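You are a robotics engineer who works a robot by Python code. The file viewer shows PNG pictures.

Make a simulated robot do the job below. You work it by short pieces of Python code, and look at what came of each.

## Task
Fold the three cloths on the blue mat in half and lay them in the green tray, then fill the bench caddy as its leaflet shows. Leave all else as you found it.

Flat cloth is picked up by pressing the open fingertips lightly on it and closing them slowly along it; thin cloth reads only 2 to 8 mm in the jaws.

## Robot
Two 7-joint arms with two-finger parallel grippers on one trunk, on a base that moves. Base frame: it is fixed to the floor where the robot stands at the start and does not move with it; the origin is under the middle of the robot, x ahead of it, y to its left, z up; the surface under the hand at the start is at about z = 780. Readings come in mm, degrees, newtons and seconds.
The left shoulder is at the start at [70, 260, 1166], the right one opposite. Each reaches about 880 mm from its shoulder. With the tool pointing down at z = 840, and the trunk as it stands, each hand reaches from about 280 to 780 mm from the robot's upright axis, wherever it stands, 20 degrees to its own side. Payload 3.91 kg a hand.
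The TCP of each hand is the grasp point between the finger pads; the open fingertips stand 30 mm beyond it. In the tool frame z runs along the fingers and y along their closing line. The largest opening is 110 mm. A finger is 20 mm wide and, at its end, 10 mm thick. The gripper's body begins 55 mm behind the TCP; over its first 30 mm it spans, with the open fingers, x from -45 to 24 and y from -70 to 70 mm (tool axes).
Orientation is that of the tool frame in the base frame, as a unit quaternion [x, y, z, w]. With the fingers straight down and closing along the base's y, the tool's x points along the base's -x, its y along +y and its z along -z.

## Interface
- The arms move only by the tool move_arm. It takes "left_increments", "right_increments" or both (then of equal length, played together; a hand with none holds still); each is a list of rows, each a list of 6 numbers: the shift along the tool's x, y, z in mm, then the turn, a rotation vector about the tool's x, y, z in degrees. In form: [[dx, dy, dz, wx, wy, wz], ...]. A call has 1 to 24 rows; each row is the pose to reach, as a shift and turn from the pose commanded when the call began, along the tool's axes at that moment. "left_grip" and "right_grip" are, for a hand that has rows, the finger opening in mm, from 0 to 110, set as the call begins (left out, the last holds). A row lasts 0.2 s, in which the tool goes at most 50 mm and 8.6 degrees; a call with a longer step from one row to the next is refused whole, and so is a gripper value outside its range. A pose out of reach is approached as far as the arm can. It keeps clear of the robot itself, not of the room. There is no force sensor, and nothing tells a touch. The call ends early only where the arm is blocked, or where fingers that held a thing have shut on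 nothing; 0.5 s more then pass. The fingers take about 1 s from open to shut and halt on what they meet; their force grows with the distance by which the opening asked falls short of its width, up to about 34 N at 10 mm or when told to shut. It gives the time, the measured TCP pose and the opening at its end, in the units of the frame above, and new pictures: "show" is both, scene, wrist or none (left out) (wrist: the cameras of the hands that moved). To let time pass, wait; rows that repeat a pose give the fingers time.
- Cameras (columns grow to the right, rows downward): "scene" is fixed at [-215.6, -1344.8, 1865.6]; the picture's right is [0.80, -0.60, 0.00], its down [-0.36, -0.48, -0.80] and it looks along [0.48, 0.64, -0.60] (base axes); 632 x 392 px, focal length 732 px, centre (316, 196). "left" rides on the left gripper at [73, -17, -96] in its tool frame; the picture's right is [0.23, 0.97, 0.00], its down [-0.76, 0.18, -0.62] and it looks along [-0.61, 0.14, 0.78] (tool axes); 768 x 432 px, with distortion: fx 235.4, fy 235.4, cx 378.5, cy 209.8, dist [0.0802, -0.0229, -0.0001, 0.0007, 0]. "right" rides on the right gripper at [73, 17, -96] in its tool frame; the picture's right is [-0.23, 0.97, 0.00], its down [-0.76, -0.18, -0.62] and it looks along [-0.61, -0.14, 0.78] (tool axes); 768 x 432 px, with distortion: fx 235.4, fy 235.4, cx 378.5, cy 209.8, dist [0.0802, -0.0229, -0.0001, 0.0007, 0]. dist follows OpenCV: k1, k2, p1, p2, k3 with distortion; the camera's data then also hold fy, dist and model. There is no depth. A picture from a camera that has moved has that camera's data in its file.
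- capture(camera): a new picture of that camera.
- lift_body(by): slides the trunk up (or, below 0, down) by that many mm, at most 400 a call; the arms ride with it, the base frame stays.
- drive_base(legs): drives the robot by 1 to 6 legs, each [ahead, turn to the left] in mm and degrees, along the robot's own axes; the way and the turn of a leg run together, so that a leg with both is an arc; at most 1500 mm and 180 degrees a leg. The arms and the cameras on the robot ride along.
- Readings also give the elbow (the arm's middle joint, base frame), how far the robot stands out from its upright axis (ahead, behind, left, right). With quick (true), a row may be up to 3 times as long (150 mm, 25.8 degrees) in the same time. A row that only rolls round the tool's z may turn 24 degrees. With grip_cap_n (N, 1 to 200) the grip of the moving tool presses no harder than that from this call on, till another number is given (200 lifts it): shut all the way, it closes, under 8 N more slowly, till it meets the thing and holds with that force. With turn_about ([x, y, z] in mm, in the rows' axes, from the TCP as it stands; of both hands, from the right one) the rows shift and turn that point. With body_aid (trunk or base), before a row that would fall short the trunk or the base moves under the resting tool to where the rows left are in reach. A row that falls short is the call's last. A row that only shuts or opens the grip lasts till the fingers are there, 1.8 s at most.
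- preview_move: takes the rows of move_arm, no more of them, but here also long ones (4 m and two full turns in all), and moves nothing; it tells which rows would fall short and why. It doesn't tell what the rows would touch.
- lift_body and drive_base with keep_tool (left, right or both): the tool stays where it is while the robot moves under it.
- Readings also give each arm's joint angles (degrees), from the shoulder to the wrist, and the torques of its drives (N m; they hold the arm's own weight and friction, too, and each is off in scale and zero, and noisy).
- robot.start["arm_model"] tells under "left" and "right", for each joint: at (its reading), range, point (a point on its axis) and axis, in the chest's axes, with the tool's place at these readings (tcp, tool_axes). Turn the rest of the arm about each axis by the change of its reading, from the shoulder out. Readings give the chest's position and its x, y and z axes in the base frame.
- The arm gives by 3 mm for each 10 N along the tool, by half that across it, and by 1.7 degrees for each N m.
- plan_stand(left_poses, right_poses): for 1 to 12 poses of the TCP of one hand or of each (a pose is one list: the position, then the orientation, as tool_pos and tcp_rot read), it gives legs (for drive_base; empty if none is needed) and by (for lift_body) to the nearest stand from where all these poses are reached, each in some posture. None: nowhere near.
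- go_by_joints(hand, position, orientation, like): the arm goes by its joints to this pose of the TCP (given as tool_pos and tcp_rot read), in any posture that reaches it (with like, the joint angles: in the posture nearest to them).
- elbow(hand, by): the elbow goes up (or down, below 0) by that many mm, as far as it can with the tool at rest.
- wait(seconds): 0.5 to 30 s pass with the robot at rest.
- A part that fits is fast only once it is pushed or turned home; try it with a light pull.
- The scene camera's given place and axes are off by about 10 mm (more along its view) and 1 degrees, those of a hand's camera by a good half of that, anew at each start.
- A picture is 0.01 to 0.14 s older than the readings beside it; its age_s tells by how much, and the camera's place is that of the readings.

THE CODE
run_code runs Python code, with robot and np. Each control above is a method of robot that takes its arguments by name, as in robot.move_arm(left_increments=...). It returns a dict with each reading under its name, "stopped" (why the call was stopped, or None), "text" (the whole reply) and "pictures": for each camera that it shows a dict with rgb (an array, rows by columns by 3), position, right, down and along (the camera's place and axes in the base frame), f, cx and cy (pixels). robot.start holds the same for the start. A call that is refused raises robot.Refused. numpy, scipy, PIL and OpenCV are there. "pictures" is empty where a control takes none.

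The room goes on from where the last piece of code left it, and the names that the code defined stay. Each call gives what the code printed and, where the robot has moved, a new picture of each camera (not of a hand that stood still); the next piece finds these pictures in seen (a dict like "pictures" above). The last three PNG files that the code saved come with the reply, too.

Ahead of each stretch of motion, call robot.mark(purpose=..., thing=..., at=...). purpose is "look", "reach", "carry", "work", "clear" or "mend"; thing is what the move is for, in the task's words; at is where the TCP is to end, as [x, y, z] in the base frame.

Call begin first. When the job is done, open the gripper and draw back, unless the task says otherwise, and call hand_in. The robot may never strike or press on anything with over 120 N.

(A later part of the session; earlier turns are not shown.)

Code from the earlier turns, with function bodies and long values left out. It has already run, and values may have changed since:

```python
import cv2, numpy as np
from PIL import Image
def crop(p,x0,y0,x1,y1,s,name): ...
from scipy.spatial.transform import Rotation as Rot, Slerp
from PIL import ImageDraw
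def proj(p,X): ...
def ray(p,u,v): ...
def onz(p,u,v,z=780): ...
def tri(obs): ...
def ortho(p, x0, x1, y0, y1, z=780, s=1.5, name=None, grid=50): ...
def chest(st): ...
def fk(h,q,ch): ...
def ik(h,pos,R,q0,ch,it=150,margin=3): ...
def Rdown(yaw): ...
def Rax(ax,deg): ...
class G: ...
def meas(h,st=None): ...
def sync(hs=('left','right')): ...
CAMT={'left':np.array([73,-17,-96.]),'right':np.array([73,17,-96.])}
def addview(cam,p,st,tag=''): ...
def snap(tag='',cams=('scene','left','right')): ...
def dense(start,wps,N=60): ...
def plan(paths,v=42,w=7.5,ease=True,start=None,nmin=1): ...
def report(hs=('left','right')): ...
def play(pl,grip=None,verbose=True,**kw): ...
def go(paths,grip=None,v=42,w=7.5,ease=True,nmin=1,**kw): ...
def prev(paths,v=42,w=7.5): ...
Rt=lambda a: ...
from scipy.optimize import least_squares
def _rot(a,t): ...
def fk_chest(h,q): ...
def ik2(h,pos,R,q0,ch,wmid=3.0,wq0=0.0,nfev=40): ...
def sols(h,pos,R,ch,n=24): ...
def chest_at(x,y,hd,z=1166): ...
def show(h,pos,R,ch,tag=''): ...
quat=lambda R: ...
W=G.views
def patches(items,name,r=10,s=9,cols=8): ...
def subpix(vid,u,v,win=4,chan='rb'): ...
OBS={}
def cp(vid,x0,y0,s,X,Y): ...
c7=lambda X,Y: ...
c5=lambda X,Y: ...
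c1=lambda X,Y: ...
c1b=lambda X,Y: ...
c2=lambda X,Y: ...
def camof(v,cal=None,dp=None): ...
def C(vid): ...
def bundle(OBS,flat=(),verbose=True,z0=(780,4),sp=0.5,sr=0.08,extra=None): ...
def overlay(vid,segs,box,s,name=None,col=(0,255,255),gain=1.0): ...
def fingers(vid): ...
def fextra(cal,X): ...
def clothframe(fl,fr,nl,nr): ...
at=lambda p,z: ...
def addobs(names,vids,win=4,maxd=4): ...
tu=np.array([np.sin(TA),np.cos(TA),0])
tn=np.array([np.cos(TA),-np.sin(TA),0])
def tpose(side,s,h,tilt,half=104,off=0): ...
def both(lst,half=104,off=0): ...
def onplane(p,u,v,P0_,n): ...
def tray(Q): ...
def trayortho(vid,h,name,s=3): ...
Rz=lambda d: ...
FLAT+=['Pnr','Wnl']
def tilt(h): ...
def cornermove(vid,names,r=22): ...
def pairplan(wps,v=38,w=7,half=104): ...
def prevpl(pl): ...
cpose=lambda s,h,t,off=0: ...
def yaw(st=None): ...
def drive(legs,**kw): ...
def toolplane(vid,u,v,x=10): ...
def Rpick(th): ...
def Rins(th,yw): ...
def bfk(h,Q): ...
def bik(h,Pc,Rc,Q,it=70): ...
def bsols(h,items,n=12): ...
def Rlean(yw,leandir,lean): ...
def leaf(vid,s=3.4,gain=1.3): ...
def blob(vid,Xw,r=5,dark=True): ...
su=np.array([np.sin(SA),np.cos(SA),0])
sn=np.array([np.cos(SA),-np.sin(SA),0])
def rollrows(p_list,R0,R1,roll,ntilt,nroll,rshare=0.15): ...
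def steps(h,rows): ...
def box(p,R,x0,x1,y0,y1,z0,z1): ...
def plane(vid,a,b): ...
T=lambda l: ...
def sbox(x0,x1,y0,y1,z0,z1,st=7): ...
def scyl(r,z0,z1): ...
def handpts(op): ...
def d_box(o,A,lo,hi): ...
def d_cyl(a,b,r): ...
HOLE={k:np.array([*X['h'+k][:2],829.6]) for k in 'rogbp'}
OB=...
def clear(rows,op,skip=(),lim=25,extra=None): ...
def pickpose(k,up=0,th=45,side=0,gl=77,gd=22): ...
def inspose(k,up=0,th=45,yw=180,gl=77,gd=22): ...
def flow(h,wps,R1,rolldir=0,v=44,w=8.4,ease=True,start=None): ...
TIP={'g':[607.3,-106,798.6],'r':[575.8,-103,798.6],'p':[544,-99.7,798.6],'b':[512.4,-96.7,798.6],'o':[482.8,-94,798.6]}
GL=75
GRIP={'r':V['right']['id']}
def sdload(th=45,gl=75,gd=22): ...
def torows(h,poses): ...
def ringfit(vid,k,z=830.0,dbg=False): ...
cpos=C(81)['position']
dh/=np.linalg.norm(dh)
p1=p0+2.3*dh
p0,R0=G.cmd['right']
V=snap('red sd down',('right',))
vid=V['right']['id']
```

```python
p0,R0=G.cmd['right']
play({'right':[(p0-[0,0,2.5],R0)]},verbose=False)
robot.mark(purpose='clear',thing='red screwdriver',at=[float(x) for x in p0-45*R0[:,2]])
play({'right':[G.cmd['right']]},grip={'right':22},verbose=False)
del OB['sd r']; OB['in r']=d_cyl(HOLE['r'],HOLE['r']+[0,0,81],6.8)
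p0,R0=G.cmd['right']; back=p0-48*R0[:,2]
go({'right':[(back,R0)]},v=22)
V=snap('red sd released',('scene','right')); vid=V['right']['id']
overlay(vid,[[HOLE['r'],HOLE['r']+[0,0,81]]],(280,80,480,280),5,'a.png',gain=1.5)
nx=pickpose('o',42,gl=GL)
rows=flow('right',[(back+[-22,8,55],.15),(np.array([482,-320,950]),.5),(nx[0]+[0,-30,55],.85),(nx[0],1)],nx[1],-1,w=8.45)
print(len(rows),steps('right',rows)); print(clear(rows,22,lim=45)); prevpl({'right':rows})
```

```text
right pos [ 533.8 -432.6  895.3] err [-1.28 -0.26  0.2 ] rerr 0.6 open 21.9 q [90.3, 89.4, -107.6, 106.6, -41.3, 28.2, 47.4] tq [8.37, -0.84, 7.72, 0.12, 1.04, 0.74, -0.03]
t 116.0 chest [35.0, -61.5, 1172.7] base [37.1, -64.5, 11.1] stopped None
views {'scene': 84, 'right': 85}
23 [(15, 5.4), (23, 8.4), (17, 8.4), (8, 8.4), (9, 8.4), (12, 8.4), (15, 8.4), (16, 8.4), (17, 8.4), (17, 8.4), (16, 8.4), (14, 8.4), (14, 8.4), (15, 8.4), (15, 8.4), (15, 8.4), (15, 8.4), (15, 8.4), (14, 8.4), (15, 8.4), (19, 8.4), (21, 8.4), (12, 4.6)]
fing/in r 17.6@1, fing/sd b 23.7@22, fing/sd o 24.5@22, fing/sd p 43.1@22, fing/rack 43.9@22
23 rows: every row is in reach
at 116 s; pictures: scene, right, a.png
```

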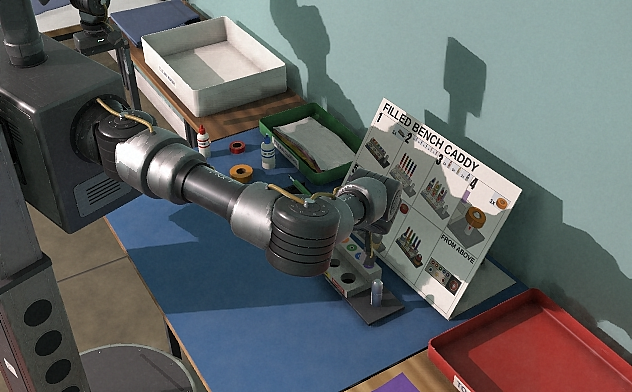

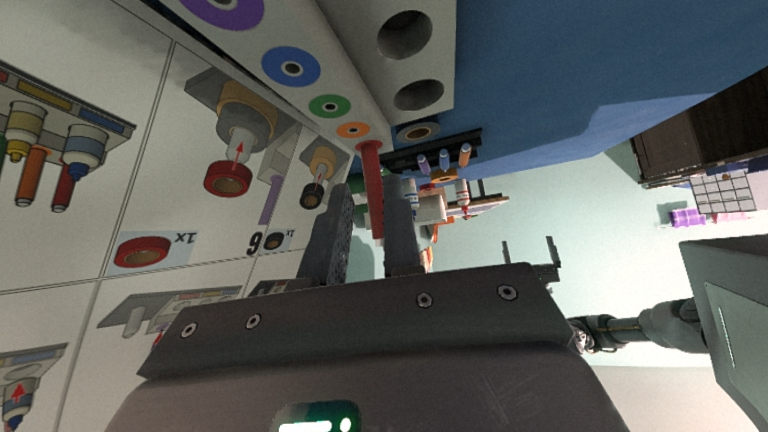

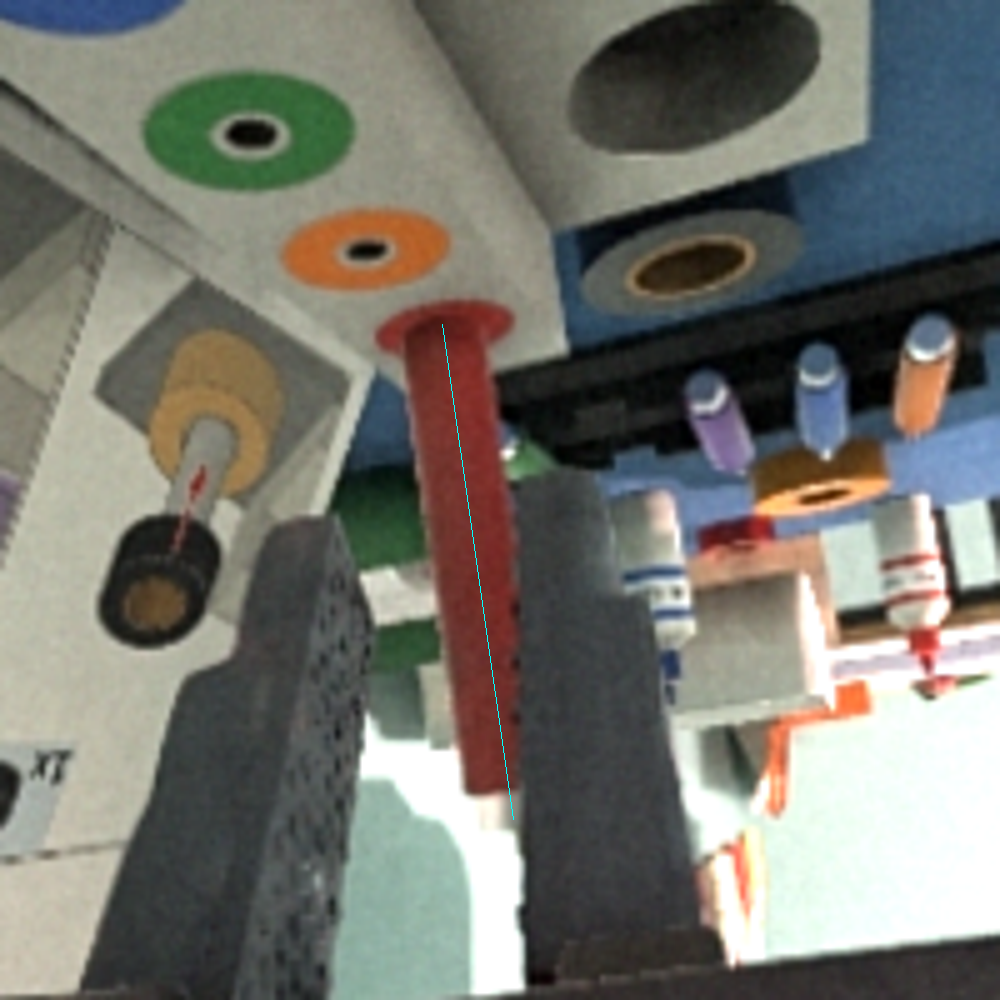

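```python
robot.mark(purpose='reach',thing='orange screwdriver',at=[float(x) for x in pickpose('o',0,gl=GL)[0]])
play({'right':rows},grip={'right':18.5})
V=snap('over orange sd',('scene','right')); vid=V['right']['id']
ortho(C(vid),460,560,-225,-85,z=798.6,s=8,name='a.png',grid=10)
def ringpix(v_,k):
    o=ringfit(v_,k); return None if o is None or o[2]<60 else (v_,*proj(C(v_),o[0]))
for k in 'rogbp':
    l=[x for x in [ringpix(v_,k) for v_ in (79,82,83,85)] if x and not(k=='r' and x[0]>82)]
    print(k,[(x[0],(onz(C(x[0]),*x[1:],830)-at(HOLE[k],830))[:2].round(2).tolist()) for x in l])
    if len(l)>1: Q_,e=T(l); print('   tri',Q_,Q_-HOLE[k],np.round(e,2))
    l2=l+[x for x in [ringpix(v_,k) for v_ in (2,34,43,63)] if x]; Q_,e=T(l2); print('   all',Q_,np.round(e,2))
tips={'tr':[(75,365.0,121.8),(76,349.7,84.3),(73,483.3,114),(70,603.3,214),(7,154.0,171.6)],'tg':[(75,401,113.4),(76,397.4,72.1),(73,448.5,119.5),(70,520.6,210.6)],'tp':[(75,330.2,129),(76,305.1,95),(73,523.1,109.3),(70,710.7,219.3)],'tb':[(75,297,136.2),(76,261.5,105.3),(73,567.6,102.6)],'to':[(75,266.3,142.6),(76,222.4,113.8),(73,615.3,96)]}
for k,l in tips.items(): print(k,T(l)[0],np.round(T(l)[1],2),T(l[:2])[0])
```

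```text
right pos [ 474.7 -183.6  855.5] err [-0.36  0.63 -0.66] rerr 0.6 open 18.9 q [80.3, 63.0, -110.0, 128.9, -25.1, -7.9, -112.8] tq [12.95, 1.46, 6.55, 2.4, 1.36, 0.35, 0.13]
t 121.1 chest [34.9, -61.5, 1171.9] base [37.1, -64.5, 11.1] stopped None
views {'scene': 86, 'right': 87}
r [(79, [-0.82, 0.55]), (82, [-0.98, -0.91])]
   tri [ 547.44 -378.45  828.13] [ 0.37  2.74 -1.47] [0.22 0.22]
   all [ 546.3  -381.21  829.9 ] [0.47 0.35 0.22 0.07 0.2 ]
o [(79, [-1.24, 0.66]), (82, [-1.07, -0.4]), (83, [-0.87, 0.21]), (85, [0.21, 1.42])]
   tri [ 543.38 -412.86  830.1 ] [-0.82  0.29  0.5 ] [0.54 0.47 0.13 0.71]
   all [ 543.31 -412.99  830.04] [0.56 0.35 0.03 0.81 0.56 0.36 0.21 0.17]
g [(82, [-1.1, -0.1]), (83, [-1.01, 0.31]), (85, [0.13, 1.01])]
   tri [ 540.47 -444.77  830.17] [-0.81  0.15  0.57] [0.37 0.3  0.61]
   all [ 540.37 -444.86  830.04] [0.2  0.24 0.77 0.39 0.36 0.2  0.08]
b [(83, [-1.04, 0.43]), (85, [0.05, 0.55])]
   tri [ 540.48 -473.38  827.27] [ 2.17  3.24 -2.33] [0.08 0.08]
   all [ 537.33 -476.65  830.28] [0.41 0.63 0.49 0.21 0.03]
p []
   all [ 535.86 -508.81  828.57] [0.14 0.05 0.17]
tr [ 576.81 -102.77  799.09] [0.84 1.07 1.54 0.83 0.14] [ 575.82 -101.24  795.44]
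tg [ 608.3  -105.61  799.42] [0.82 1.34 1.67 1.02] [ 608.17 -103.76  794.65]
tp [544.93 -98.96 798.42] [0.92 1.13 1.58 0.63] [542.92 -96.26 792.87]
tb [512.49 -95.16 796.3 ] [0.8  0.9  1.64] [510.7  -94.08 793.99]
to [482.14 -92.01 795.93] [0.91 0.68 1.54] [480.19 -91.09 793.86]
at 121 s; pictures: scene, right, a.png
```

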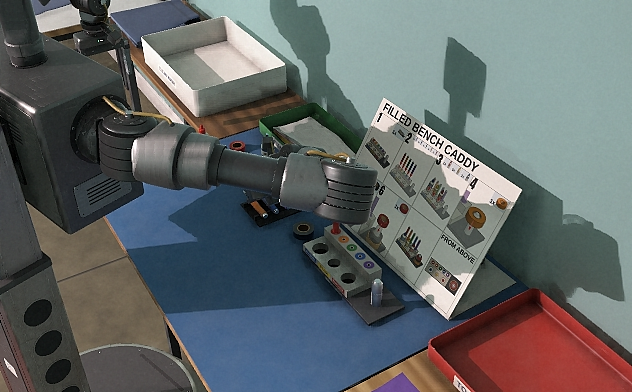

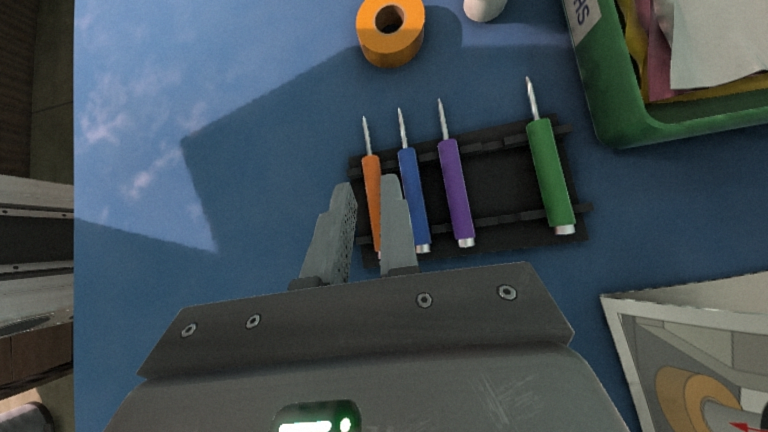

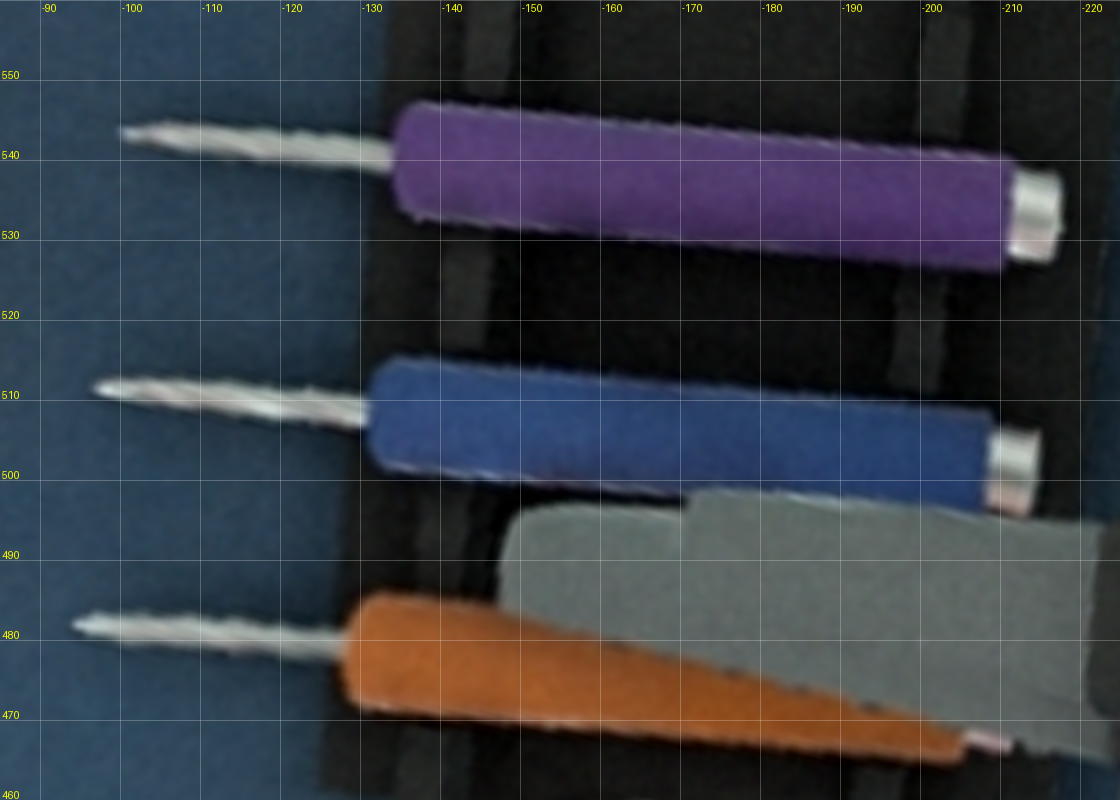

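```python
def sbs(vids,box,s,name,gain=1.6):
    x0,y0,x1,y1=box; w,h=int((x1-x0)*s),int((y1-y0)*s); I=Image.new('RGB',(len(vids)*(w+4),h))
    for i,v_ in enumerate(vids):
        im=Image.fromarray(np.clip(W[v_]['rgb']*gain,0,255).astype(np.uint8)).crop(box).resize((w,h),Image.BICUBIC); D=ImageDraw.Draw(im,'RGBA')
        for y in range((y0//10+1)*10,y1,10): D.line([(0,(y+.5-y0)*s),(w,(y+.5-y0)*s)],fill=(0,255,255,70)); D.text((0,(y+.5-y0)*s-10),str(y),fill=(0,255,255))
        for x in range((x0//10+1)*10,x1,10): D.line([((x+.5-x0)*s,0),((x+.5-x0)*s,h)],fill=(0,255,255,70)); D.text(((x+.5-x0)*s+1,0),str(x),fill=(0,255,255))
        I.paste(im,(i*(w+4),0))
    I.save(name)
sbs([76,77,79,81],(335,72,395,272),6.4,'a.png')
for v_ in (7,34,43,73,75,76,77,79,80,81,82,83,85,87):
    v=W[v_]; p,R=v['tool']; r=v['raw']; B=R.T@np.stack([r['right'],r['down'],r['along']],1)
    print(v_,v['tag'],R.T@(r['position']-p),'along in tool',B[:,2].round(4).tolist(),'age',v['age_s'])
```

```text
7 both hover [ 74.25  17.31 -95.25] along in tool [-0.6064, -0.1432, 0.7822] age 0.115
34 over pink [ 74.17  17.26 -95.14] along in tool [-0.6057, -0.143, 0.7828] age 0.14
43 pink hanging [ 72.88  16.77 -95.34] along in tool [-0.6036, -0.1451, 0.7839] age 0.133
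73 white released [ 74.47  17.32 -95.29] along in tool [-0.6069, -0.1421, 0.7821] age 0.117
75 over red sd [ 71.12  16.73 -96.56] along in tool [-0.6063, -0.1423, 0.7824] age 0.112
76 at red sd [ 71.22  16.58 -96.4 ] along in tool [-0.6074, -0.1413, 0.7816] age 0.127
77 grip red sd [ 70.95  16.79 -96.45] along in tool [-0.6059, -0.1428, 0.7826] age 0.11
79 red sd over hole [ 74.38  17.19 -96.37] along in tool [-0.607, -0.1449, 0.7813] age 0.138
80 red sd in [ 74.38  16.96 -96.31] along in tool [-0.6073, -0.1438, 0.7814] age 0.136
81 red sd eased [ 74.19  17.02 -96.58] along in tool [-0.6064, -0.1428, 0.7823] age 0.135
82 red sd retry [ 74.35  16.91 -96.44] along in tool [-0.6073, -0.1432, 0.7814] age 0.133
83 red sd down [ 74.24  16.92 -96.49] along in tool [-0.6069, -0.1424, 0.7819] age 0.132
85 red sd released [ 74.17  16.92 -96.56] along in tool [-0.6067, -0.1431, 0.7819] age 0.129
87 over orange sd [ 71.25  16.57 -96.42] along in tool [-0.6076, -0.1414, 0.7815] age 0.124
at 121 s; pictures: a.png
```

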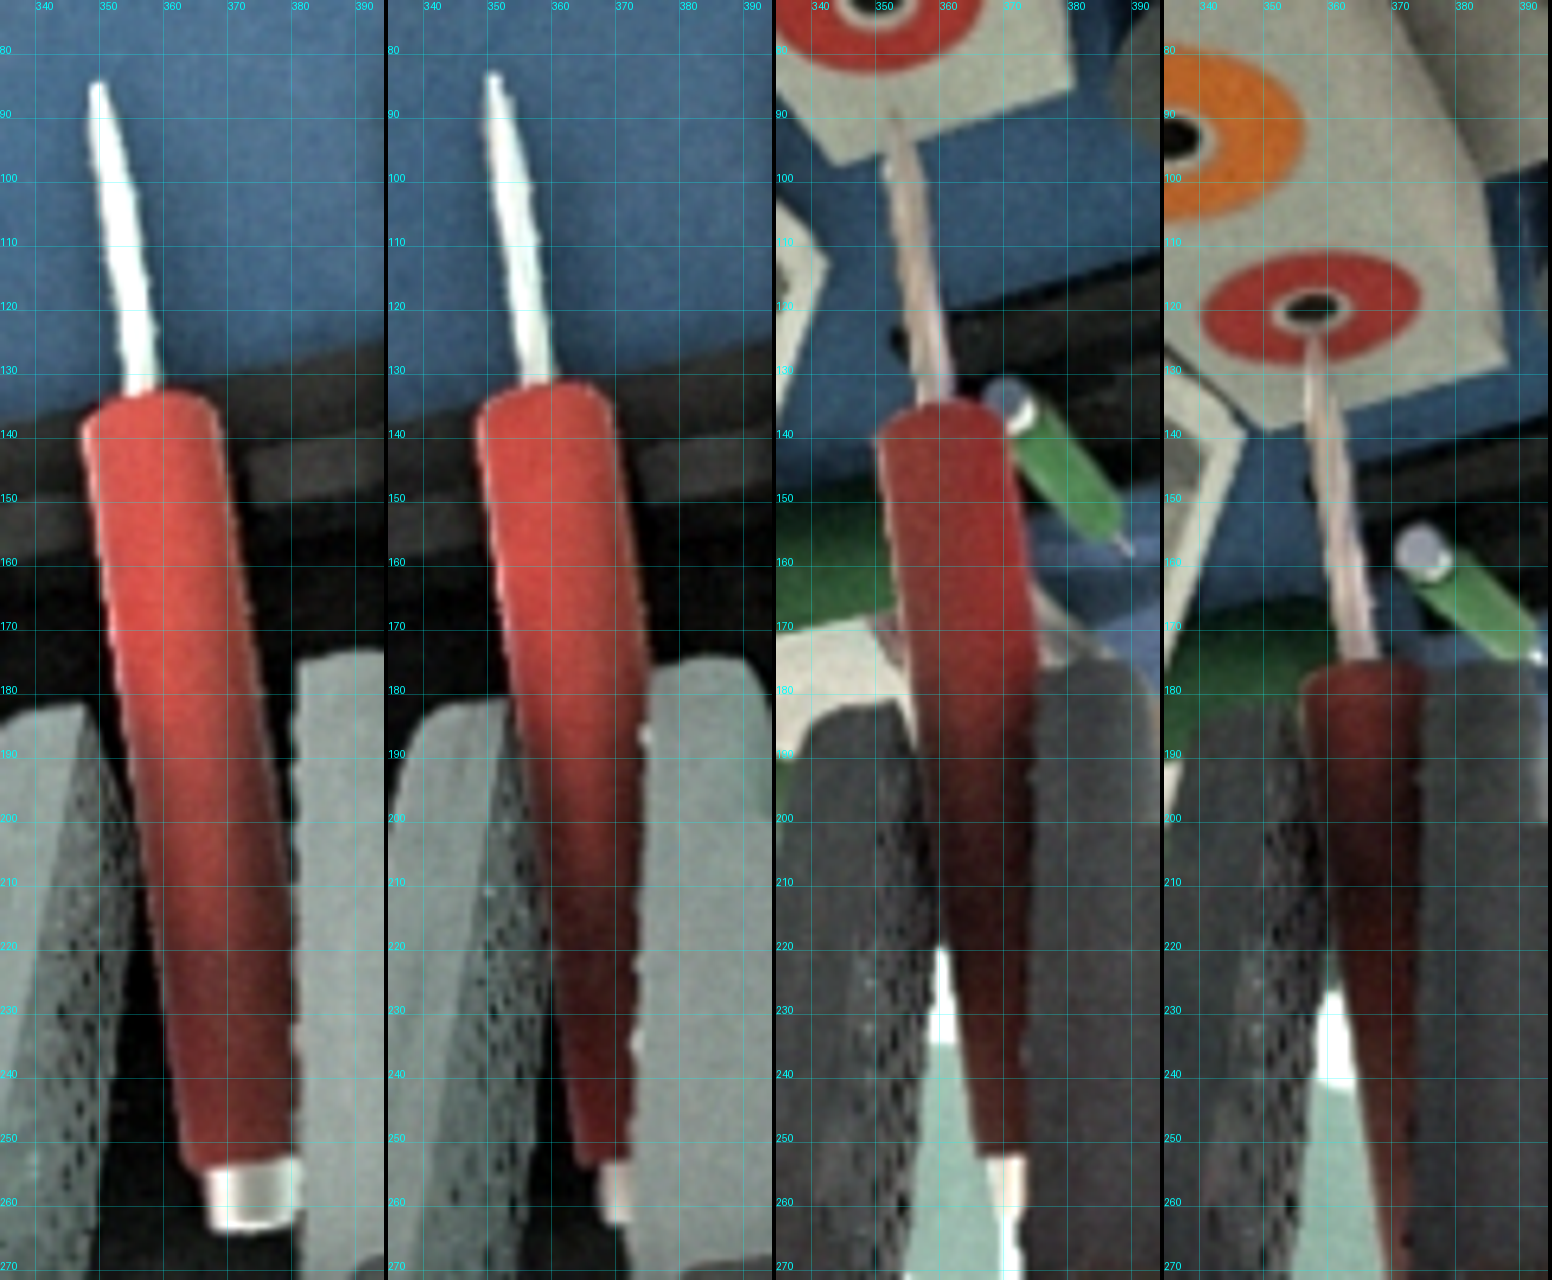

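```python
G.D={}; G.c0={}; G.B0={}
for h in ('left','right'):
    vs=[v for v in W if v['cam']==h]
    A=np.vstack([np.c_[v['tool'][1],np.eye(3)] for v in vs]); b=np.concatenate([v['raw']['position']-v['tool'][0] for v in vs])
    s=least_squares(lambda x:A@x-b,np.r_[CAMT[h],0,0,0],loss='cauchy',f_scale=0.2); G.c0[h]=s.x[:3]; G.D[h]=s.x[3:]
    res=np.linalg.norm((A@s.x-b).reshape(-1,3),axis=1); print(h,s.x,np.median(res),[(v['id'],round(r,1)) for v,r in zip(vs,res) if r>0.5])
    G.B0[h]=Rot.from_matrix([v['tool'][1].T@np.stack([v['raw'][k] for k in ('right','down','along')],1) for v in vs]).mean().as_matrix()
def retool(v):
    if v['cam']=='scene': return
    v.setdefault('told',v['tool']); B=Rot.from_matrix(np.stack([v['raw'][k] for k in ('right','down','along')],1)).as_matrix()
    R=B@G.B0[v['cam']].T; v['tool']=(v['raw']['position']-R@G.c0[v['cam']],R)
for v in W: retool(v)
_add=addview
def addview(cam,p,st,tag=''):
    v=_add(cam,p,st,tag); retool(v); return v
for k,l in tips.items(): OBS[k]=[o for o in OBS[k] if o[0] in (1,2,7)]+[o for o in l if o[0]!=7]
for k in 'rogbp':
    OBS['R'+k]=[x for x in [ringpix(v_,k) for v_ in (2,34,43,63,79,82,83,85)] if x and not(k=='r' and x[0]>82)]
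X=bundle(OBS,FLAT,extra=fextra,sp=0.4,sr=0.06)
for k in ('to','tb','tp','tr','tg','Rr','Ro','Rg','Rb','Rp'): print(k,X[k])
print(fextra(G.cal,X))
```

```text
left [ 72.59 -17.05 -95.79   1.38  -0.33   0.11] 0.17023201125999676 [(24, np.float64(0.6)), (42, np.float64(0.6)), (63, np.float64(1.4))]
right [ 72.68  16.93 -95.76  -0.44  -1.54  -0.63] 0.1743916134697872 [(22, np.float64(0.5)), (43, np.float64(1.4)), (64, np.float64(0.7))]
scene [5.88, 3.67, -5.36, -0.24, -0.64, 0.26] sd [4.49, 3.78, 3.46, 0.13, 0.15, 0.12]
left [-1.25, 3.21, 1.91, -0.06, 0.21, -0.18] sd [0.59, 0.53, 0.61, 0.13, 0.11, 0.09]
right [11.36, 9.72, -3.39, -0.2, 0.1, -0.69] sd [0.36, 0.3, 0.5, 0.09, 0.06, 0.06]
z 780.3227002105369 0.68660512674068
view 1 17 rms 0.43 []
view 6 2 rms 0.17 []
view 7 15 rms 0.35 []
view 5 19 rms 0.35 []
view 9 2 rms 0.15 []
view 10 4 rms 0.12 []
view 2 19 rms 0.23 []
view 33 2 rms 0.56 []
view 34 10 rms 0.14 []
view 75 5 rms 0.22 []
view 76 5 rms 0.35 []
view 73 5 rms 0.44 []
view 70 3 rms 0.23 []
view 43 10 rms 0.08 []
view 63 10 rms 0.15 []
view 20 2 rms 0.24 []
view 79 2 rms 0.24 []
view 82 3 rms 0.14 []
view 83 3 rms 0.19 []
view 85 3 rms 0.25 []
to [483.55 -93.52 798.55]
tb [513.25 -96.43 798.47]
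tp [544.97 -99.51 798.67]
tr [ 576.75 -102.59  798.75]
tg [ 608.19 -105.64  799.37]
Rr [ 546.37 -381.13  828.95]
Ro [ 543.35 -412.89  828.93]
Rg [ 540.38 -444.78  828.96]
Rb [ 537.4  -476.61  828.97]
Rp [ 535.27 -508.55  828.24]
[-0.25 -1.66 -0.45 -1.39 -0.3  -0.72 -0.23 -0.2  -0.24  0.54 -0.12 -0.63 -1.24  0.93]
at 121 s; pictures: none, as the robot has not moved
```

```python
def setD(alpha):
    for v in W:
        if v['cam']=='scene': continue
        v.setdefault('pos0',v['raw']['position'].copy()); v['raw']['position']=v['pos0']-alpha*G.D[v['cam']]; retool(v)
    G.alpha=alpha
def cost():
    c=0
    for k,l in OBS.items():
        for o in l: c+=np.sum(((proj(C(o[0]),X[k])-o[1:])/0.5)**2)
    d=sum(np.sum((v/[.4,.4,.4,.06,.06,.06])**2) for v in G.dp.values()); return round(c,1),round(d,1),round(float(np.sum(fextra(G.cal,X)**2)),1)
for al in (0,1):
    setD(al); X=bundle(OBS,FLAT,extra=fextra,sp=0.4,sr=0.06,verbose=False); print(al,cost(),G.cal['left'],G.cal['right'],G.z)
    print('   ',[X[k].round(1).tolist() for k in ('to','tp','tg','Rr','Rg','Rb')]); print('   ',fextra(G.cal,X))
```

```text
0 (np.float64(49.0), np.float64(28.6), 8.8) [-1.25  3.21  1.91 -0.06  0.21 -0.18] [11.36  9.72 -3.39 -0.2   0.1  -0.69] 780.3226970751206
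    [[483.6, -93.5, 798.5], [545.0, -99.5, 798.7], [608.2, -105.6, 799.4], [546.4, -381.1, 829.0], [540.4, -444.8, 829.0], [537.4, -476.6, 829.0]]
    [-0.25 -1.66 -0.45 -1.39 -0.3  -0.72 -0.23 -0.2  -0.24  0.54 -0.12 -0.63 -1.24  0.93]
1 (np.float64(46.9), np.float64(18.5), 7.7) [-0.61  2.86  1.73 -0.36  0.21 -0.32] [11.43  9.73 -3.58 -0.18  0.12 -0.71] 780.9251301589824
    [[483.7, -92.2, 799.2], [545.2, -98.1, 799.3], [608.5, -104.2, 800.0], [546.8, -379.6, 829.5], [540.8, -443.3, 829.5], [537.9, -475.2, 829.6]]
    [-0.43 -1.55 -0.62 -1.32 -0.24 -0.74 -0.22 -0.23  0.34  0.15  0.18 -0.92 -1.    0.48]
at 121 s; pictures: none, as the robot has not moved
```

```python
_add2=_add
def addview(cam,p,st,tag=''):
    v=_add2(cam,p,st,tag)
    if cam!='scene':
        v['pos0']=v['raw']['position'].copy(); v['raw']['position']=v['pos0']-G.D[cam]; retool(v)
    return v
Rr=np.array([X['R'+k] for k in 'rogb']); dv=np.polyfit(np.arange(4),Rr,1); print(dv,np.linalg.norm(dv[0]))
HZ=829.6
for i,k in enumerate('rogbp'): HOLE[k]=at(dv[1]+i*dv[0],HZ)
print(HOLE)
for k in 'obpg': TIP[k]=at(X['t'+k],799.3)
def sdaxis(vid,k,z=799.3,ts=(42,48,54,104,107),rng_=10):
    """lateral offset of a lying screwdriver's axis from TIP[k], at distances ts from the tip (shaft and handle edges)"""
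    p=C(vid); out=[]
    for t in (12,18,24,30)+tuple(ts):
        l=np.arange(-rng_,rng_+.01,0.1); pts=np.array(TIP[k])-t*su+np.outer(l,sn); pts[:,2]=z
        pr_=np.mean([cv2.remap(p['rgb'].astype(np.float32),*proj(p,pts+d*su).astype(np.float32).T[:,None,:],cv2.INTER_CUBIC)[0] for d in (-1,0,1)],0)
        if t<35: g=pr_[:,0]-np.median(pr_[:,0]); g=np.clip(g-0.3*g.max(),0,None); out.append((t,round(float((g*l).sum()/g.sum()),2)))
        else:
            g=pr_.max(1)-pr_.min(1); m=g>0.3*g.max(); out.append((t,round(float((l[m].min()+l[m].max())/2),2),round(float(l[m].max()-l[m].min()),1)))
    return out
print(sdaxis(87,'o',ts=(40,44,48)),sdaxis(87,'b',ts=(40,50,60)),sdaxis(87,'p'),sdaxis(87,'g'),sdaxis(75,'o'),sep='\n')
print('told',meas('right')[0],'from camera',W[87]['tool'][0])
```

```text
[[  -2.98  -31.87    0.01]
 [ 546.78 -379.57  829.52]] 32.00606452786868
{'r': array([ 546.78, -379.57,  829.6 ]), 'o': array([ 543.81, -411.43,  829.6 ]), 'g': array([ 540.83, -443.3 ,  829.6 ]), 'b': array([ 537.86, -475.17,  829.6 ]), 'p': array([ 534.88, -507.04,  829.6 ])}
[(12, -0.64), (18, -0.62), (24, -0.53), (30, -0.6), (40, -1.05, 15.1), (44, -1.2, 15.0), (48, -1.3, 14.8)]
[(12, -0.81), (18, -0.99), (24, -1.2), (30, -1.18), (40, -1.0, 14.8), (50, -1.25, 14.9), (60, -0.7, 14.0)]
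[(12, -0.57), (18, -0.79), (24, -0.75), (30, -0.82), (42, -0.9, 14.8), (48, -1.2, 15.0), (54, -1.15, 15.1), (104, -1.4, 15.0), (107, -1.4, 14.8)]
[(12, -0.77), (18, -0.49), (24, -0.73), (30, -0.49), (42, -0.55, 16.3), (48, -0.7, 16.6), (54, -0.65, 16.5), (104, -0.75, 16.3), (107, -0.7, 16.2)]
[(12, 0.08), (18, 0.27), (24, 0.51), (30, 0.56), (42, -0.3, 16.8), (48, -0.45, 16.9), (54, -0.4, 16.6), (104, -1.1, 16.4), (107, -1.05, 16.5)]
told [ 474.7 -183.6  855.5] from camera [ 474.77 -183.67  855.54]
at 121 s; pictures: none, as the robot has not moved
```

```python
SA=np.radians(5.3); su=tu.copy(); sn=tn.copy()
for k in 'obpg': TIP[k]=TIP[k]-0.55*sn; OB['sd '+k]=d_cyl(TIP[k]-35*su,TIP[k]-116*su,6.8)
GD=21
def pickpose(k,up=0,th=45,side=0,gl=GL,gd=GD):
    R=Rax(su,side)@Rax(sn,th)@Rdown(90-5.3); return np.array(TIP[k])-gl*su-gd*R[:,2]+[0,0,up],R
def inspose(k,up=0,th=45,yw=172,gl=GL,gd=GD):
    R=Rz(yw)@Rax(sn,-90)@Rax(sn,th)@Rdown(90-5.3); return HOLE[k]+[0,0,gl-35+up]-gd*R[:,2],R
pk=pickpose('o')
go({'right':[(pk[0]+[0,0,14],pk[1]),pk]},v=[20,9])
V=snap('at orange sd',('right',)); REF={'o':V['right']['id']}; vid=REF['o']
p,R=W[vid]['tool']; a=TIP['o']; print('tip in tool',R.T@(a-p),'grasp',R.T@(a-GL*su-p)); print(sdaxis(vid,'o',ts=(40,44,48,52)))
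overlay(vid,[[a,a-116*su]]+fingers(vid),(300,60,440,290),5,'a.png',gain=1.5)
```

```text
right pos [ 475.9 -180.9  813.4] err [ 1.06  0.67 -0.75] rerr 0.5 open 18.9 q [73.8, 60.7, -110.7, 124.3, -20.3, -9.0, -118.1] tq [12.89, 1.89, 6.38, 3.0, 1.49, 0.58, 0.03]
t 122.4 chest [35.0, -61.4, 1171.9] base [37.1, -64.5, 11.1] stopped None
views {'right': 88}
tip in tool [53.18 -1.91 72.84] grasp [ 0.06 -1.32 19.91]
[(12, 0.92), (18, 0.95), (24, 0.87), (30, 0.51), (40, 0.6, 14.6), (44, 0.6, 14.8), (48, 0.65, 14.7), (52, 0.7, 14.4)]
at 122 s; pictures: scene, right, a.png
```

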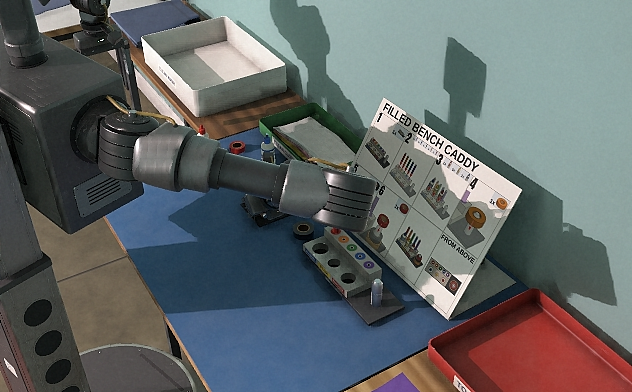

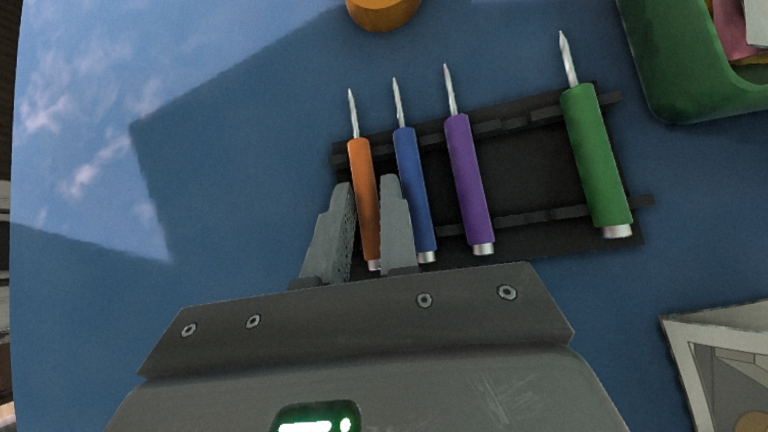

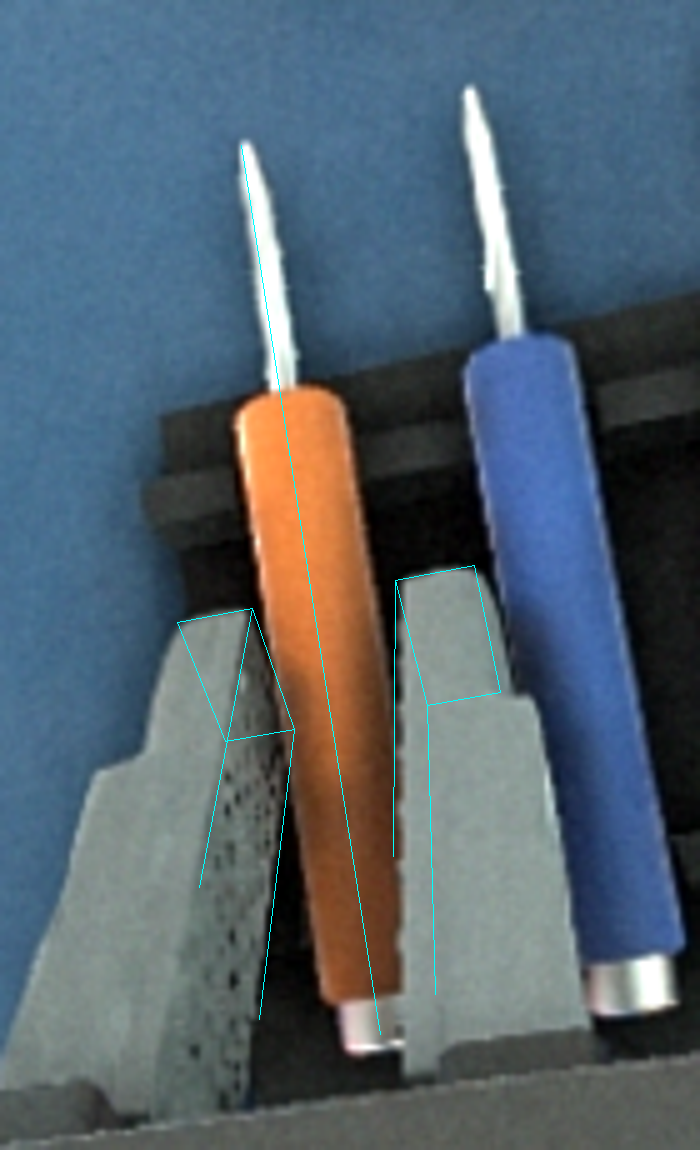

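```python
def grip_and_plan(k,th=45,yw=172,gl=GL,gd=GD,up=41):
    play({'right':[G.cmd['right']]},grip={'right':0},grip_cap_n=25)
    GRIP[k]=snap('grip sd '+k,('right',))['right']['id']
    del OB['sd '+k]
    return carryplan(k,th,yw,gl,gd,up)
def carryplan(k,th=45,yw=172,gl=GL,gd=GD,up=41):
    hov=inspose(k,up,th,yw,gl,gd); p0,R0=G.cmd['right']
    mid=np.array([470,-300,945.])
    rows=flow('right',[(p0+[0,0,26],0,14),((p0+mid)/2+[0,15,35],.22),(mid+[0,-20,10],.5),(hov[0]+[-45,5,45],.88),(hov[0]+[-3,0,20],1,25),(hov[0],1,11)],hov[1],+1,w=8.45)
    print(len(rows),steps('right',rows)); print(clear(rows[2:],13,lim=35,extra=sdload(th,gl,gd))); return rows
rows=grip_and_plan('o'); ok=prevpl({'right':rows})
```

```text
right pos [ 475.9 -180.8  814.2] err [1.06 0.77 0.05] rerr 0.5 open 12.9 q [73.9, 60.7, -110.6, 124.3, -20.4, -8.8, -118.0] tq [12.86, 2.16, 6.47, 3.42, 1.48, 0.43, 0.05]
t 123.6 chest [34.9, -61.4, 1171.9] base [37.1, -64.5, 11.1] stopped None
views {'right': 89}
27 [(9, 0.0), (14, 0.0), (15, 6.3), (18, 8.3), (20, 8.3), (19, 8.3), (17, 8.3), (15, 8.3), (17, 8.3), (17, 8.3), (18, 8.3), (17, 8.3), (16, 8.3), (14, 8.3), (15, 8.3), (15, 8.3), (15, 8.3), (14, 8.3), (13, 8.3), (11, 8.3), (9, 8.3), (7, 8.3), (16, 8.3), (23, 8.3), (14, 5.5), (11, 0.0), (6, 0.0)]
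load/caddy hi 6.0@24, fing/in r 10.2@24, load/in r 17.0@16, fing/sd b 20.4@0, load/caddy lo 27.0@24
27 rows: every row is in reach
at 124 s; pictures: scene, right
```

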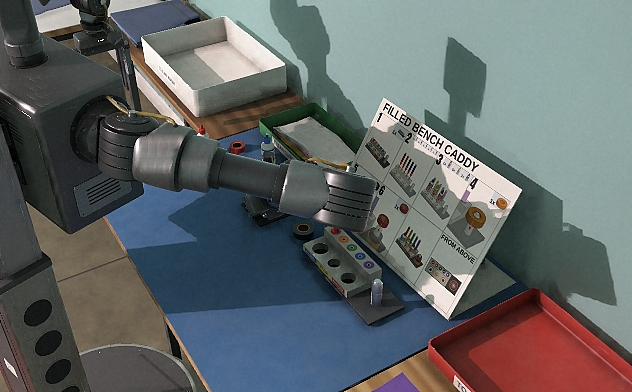

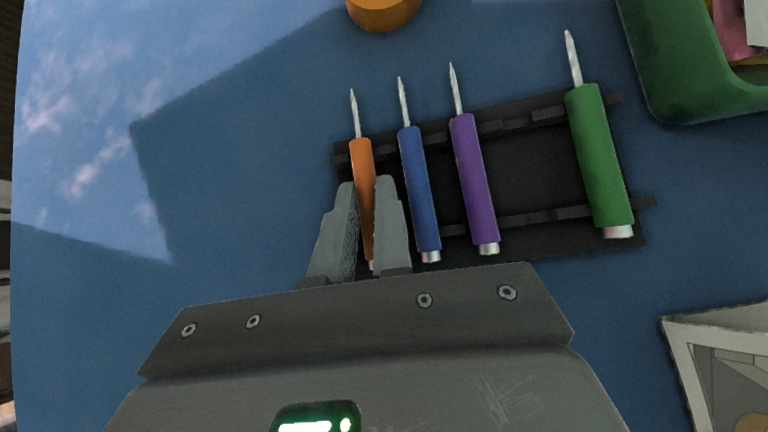

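```python
V=snap('grip check',('right',)); vid=V['right']['id']
a,b=W[88]['rgb'].astype(float),W[vid]['rgb'].astype(float)
an=np.stack([a.mean(2),b.mean(2),b.mean(2)],-1)*2
crop(np.clip(an,0,255).astype(np.uint8),310,0,720,290,3.7,'a.png')
for v_ in (88,89,vid): print(v_,[sdaxis(v_,k,ts=(44,104),rng_=13)[2:] for k in 'pg'])
ortho(C(88),455,635,-225,-125,z=794,s=8,name='b.png',grid=10); Image.open('b.png').point(lambda a:min(255,int(a*3))).rotate(90,expand=True).save('b.png')
```

```text
views {'right': 90}
88 [[(24, 0.17), (30, 0.27), (44, 0.6, 14.2), (104, 0.45, 14.9)], [(24, -0.13), (30, 0.04), (44, 0.3, 17.2), (104, 2.6, 20.8)]]
89 [[(24, 3.62), (30, 3.39), (44, 3.6, 14.6), (104, 3.7, 14.6)], [(24, 2.91), (30, 2.84), (44, 2.95, 16.9), (104, 1.95, 17.1)]]
90 [[(24, 3.61), (30, 3.38), (44, 3.6, 14.6), (104, 3.7, 14.8)], [(24, 2.9), (30, 2.83), (44, 3.05, 16.9), (104, 1.9, 17.0)]]
at 124 s; pictures: a.png, b.png
```

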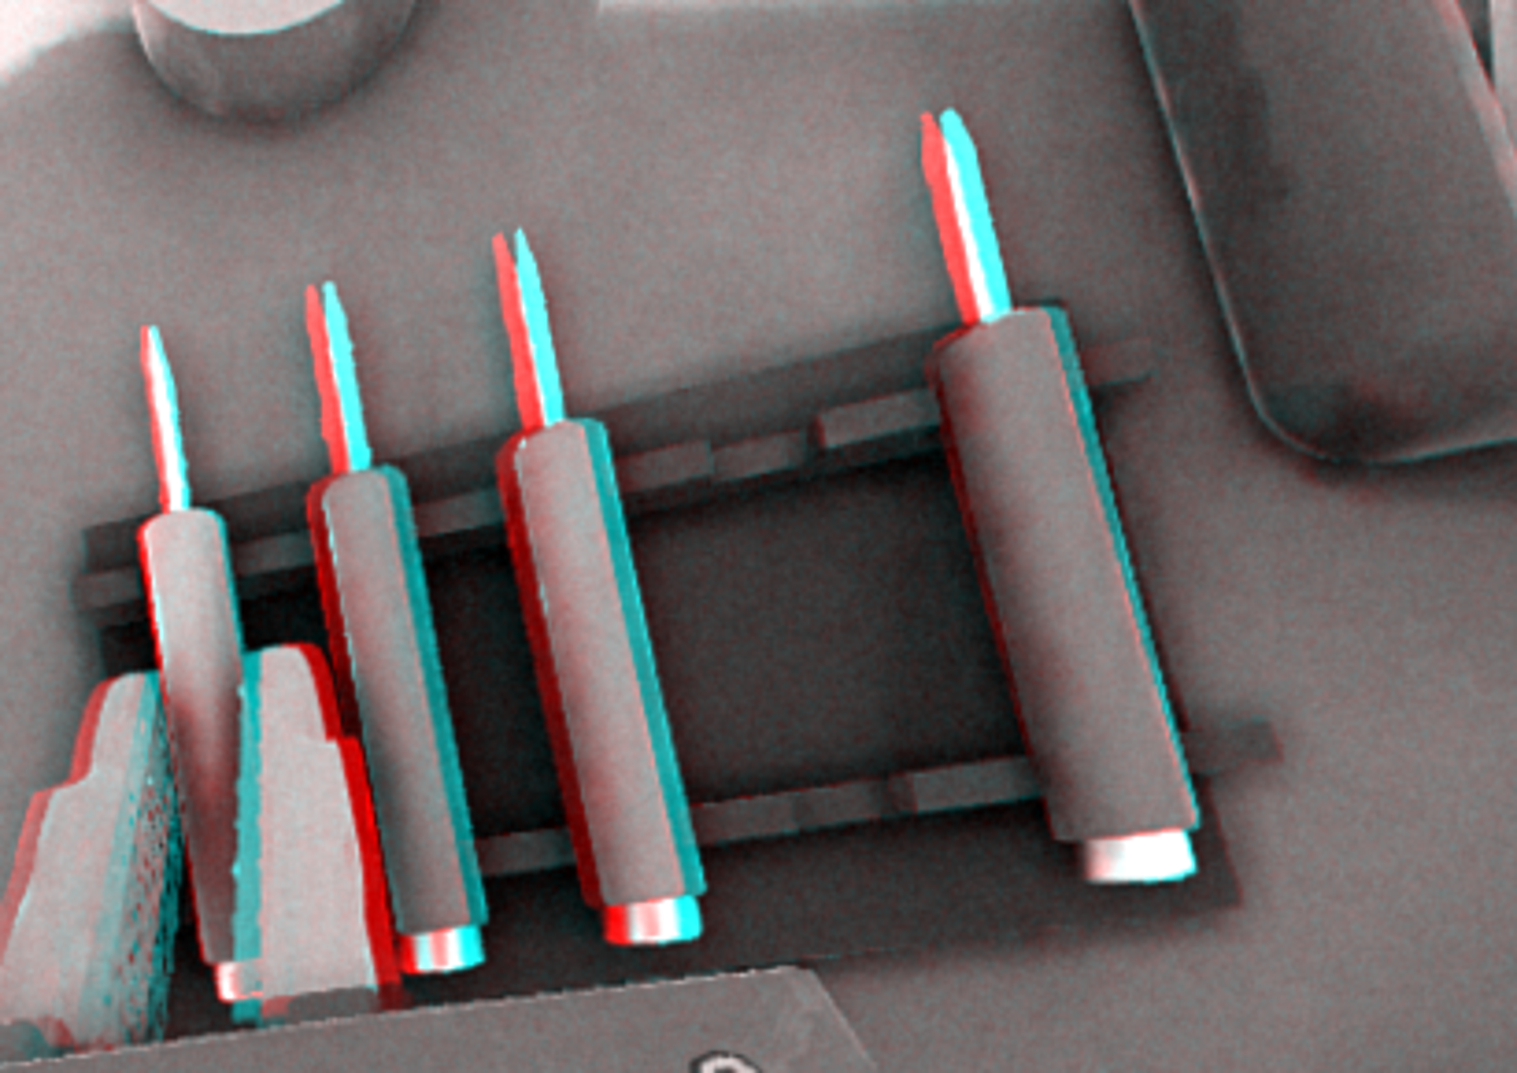

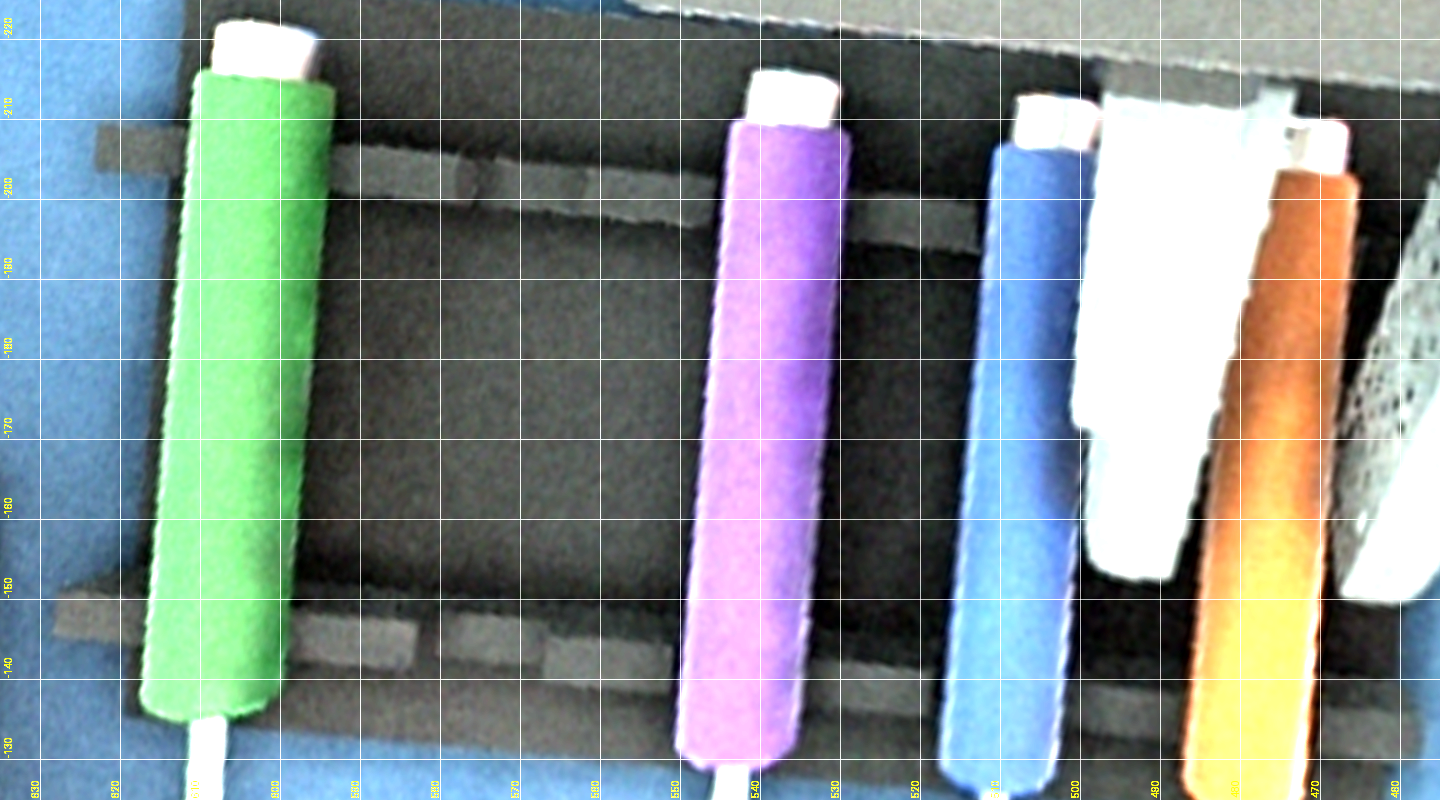

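```python
def carry(k,rows,name):
    robot.mark(purpose='carry',thing=name+' screwdriver',at=[float(x) for x in rows[-1][0]-[0,0,39]])
    n=len(rows)-24
    if n>0:
        play({'right':rows[:n]},verbose=False); LIFT[k]=snap('lifted sd '+k,('right',))['right']['id']; rows=rows[n:]
    play({'right':rows}); HOV[k]=snap('hover sd '+k,('right',))['right']['id']
LIFT={}; HOV={}
carry('o',rows,'orange')
sbs([REF['o'],GRIP['o'],LIFT['o'],HOV['o']],(335,72,395,272),6.4,'a.png')
print(ringfit(HOV['o'],'o'),HOLE['o'])
```

```text
views {'right': 91}
right pos [ 539.  -425.9  925.5] err [-1.39 -0.02  0.05] rerr 0.5 open 12.9 q [92.4, 89.7, -103.1, 108.5, -46.3, 28.0, 50.6] tq [8.06, -1.19, 7.89, 0.42, 1.12, 0.55, 0.05]
t 129.8 chest [35.3, -61.6, 1172.9] base [37.1, -64.5, 11.1] stopped None
views {'right': 92}
(array([ 543.1 , -412.66,  830.  ]), np.float64(11.307342875362634), 72) [ 543.81 -411.43  829.6 ]
at 130 s; pictures: scene, right, a.png
```

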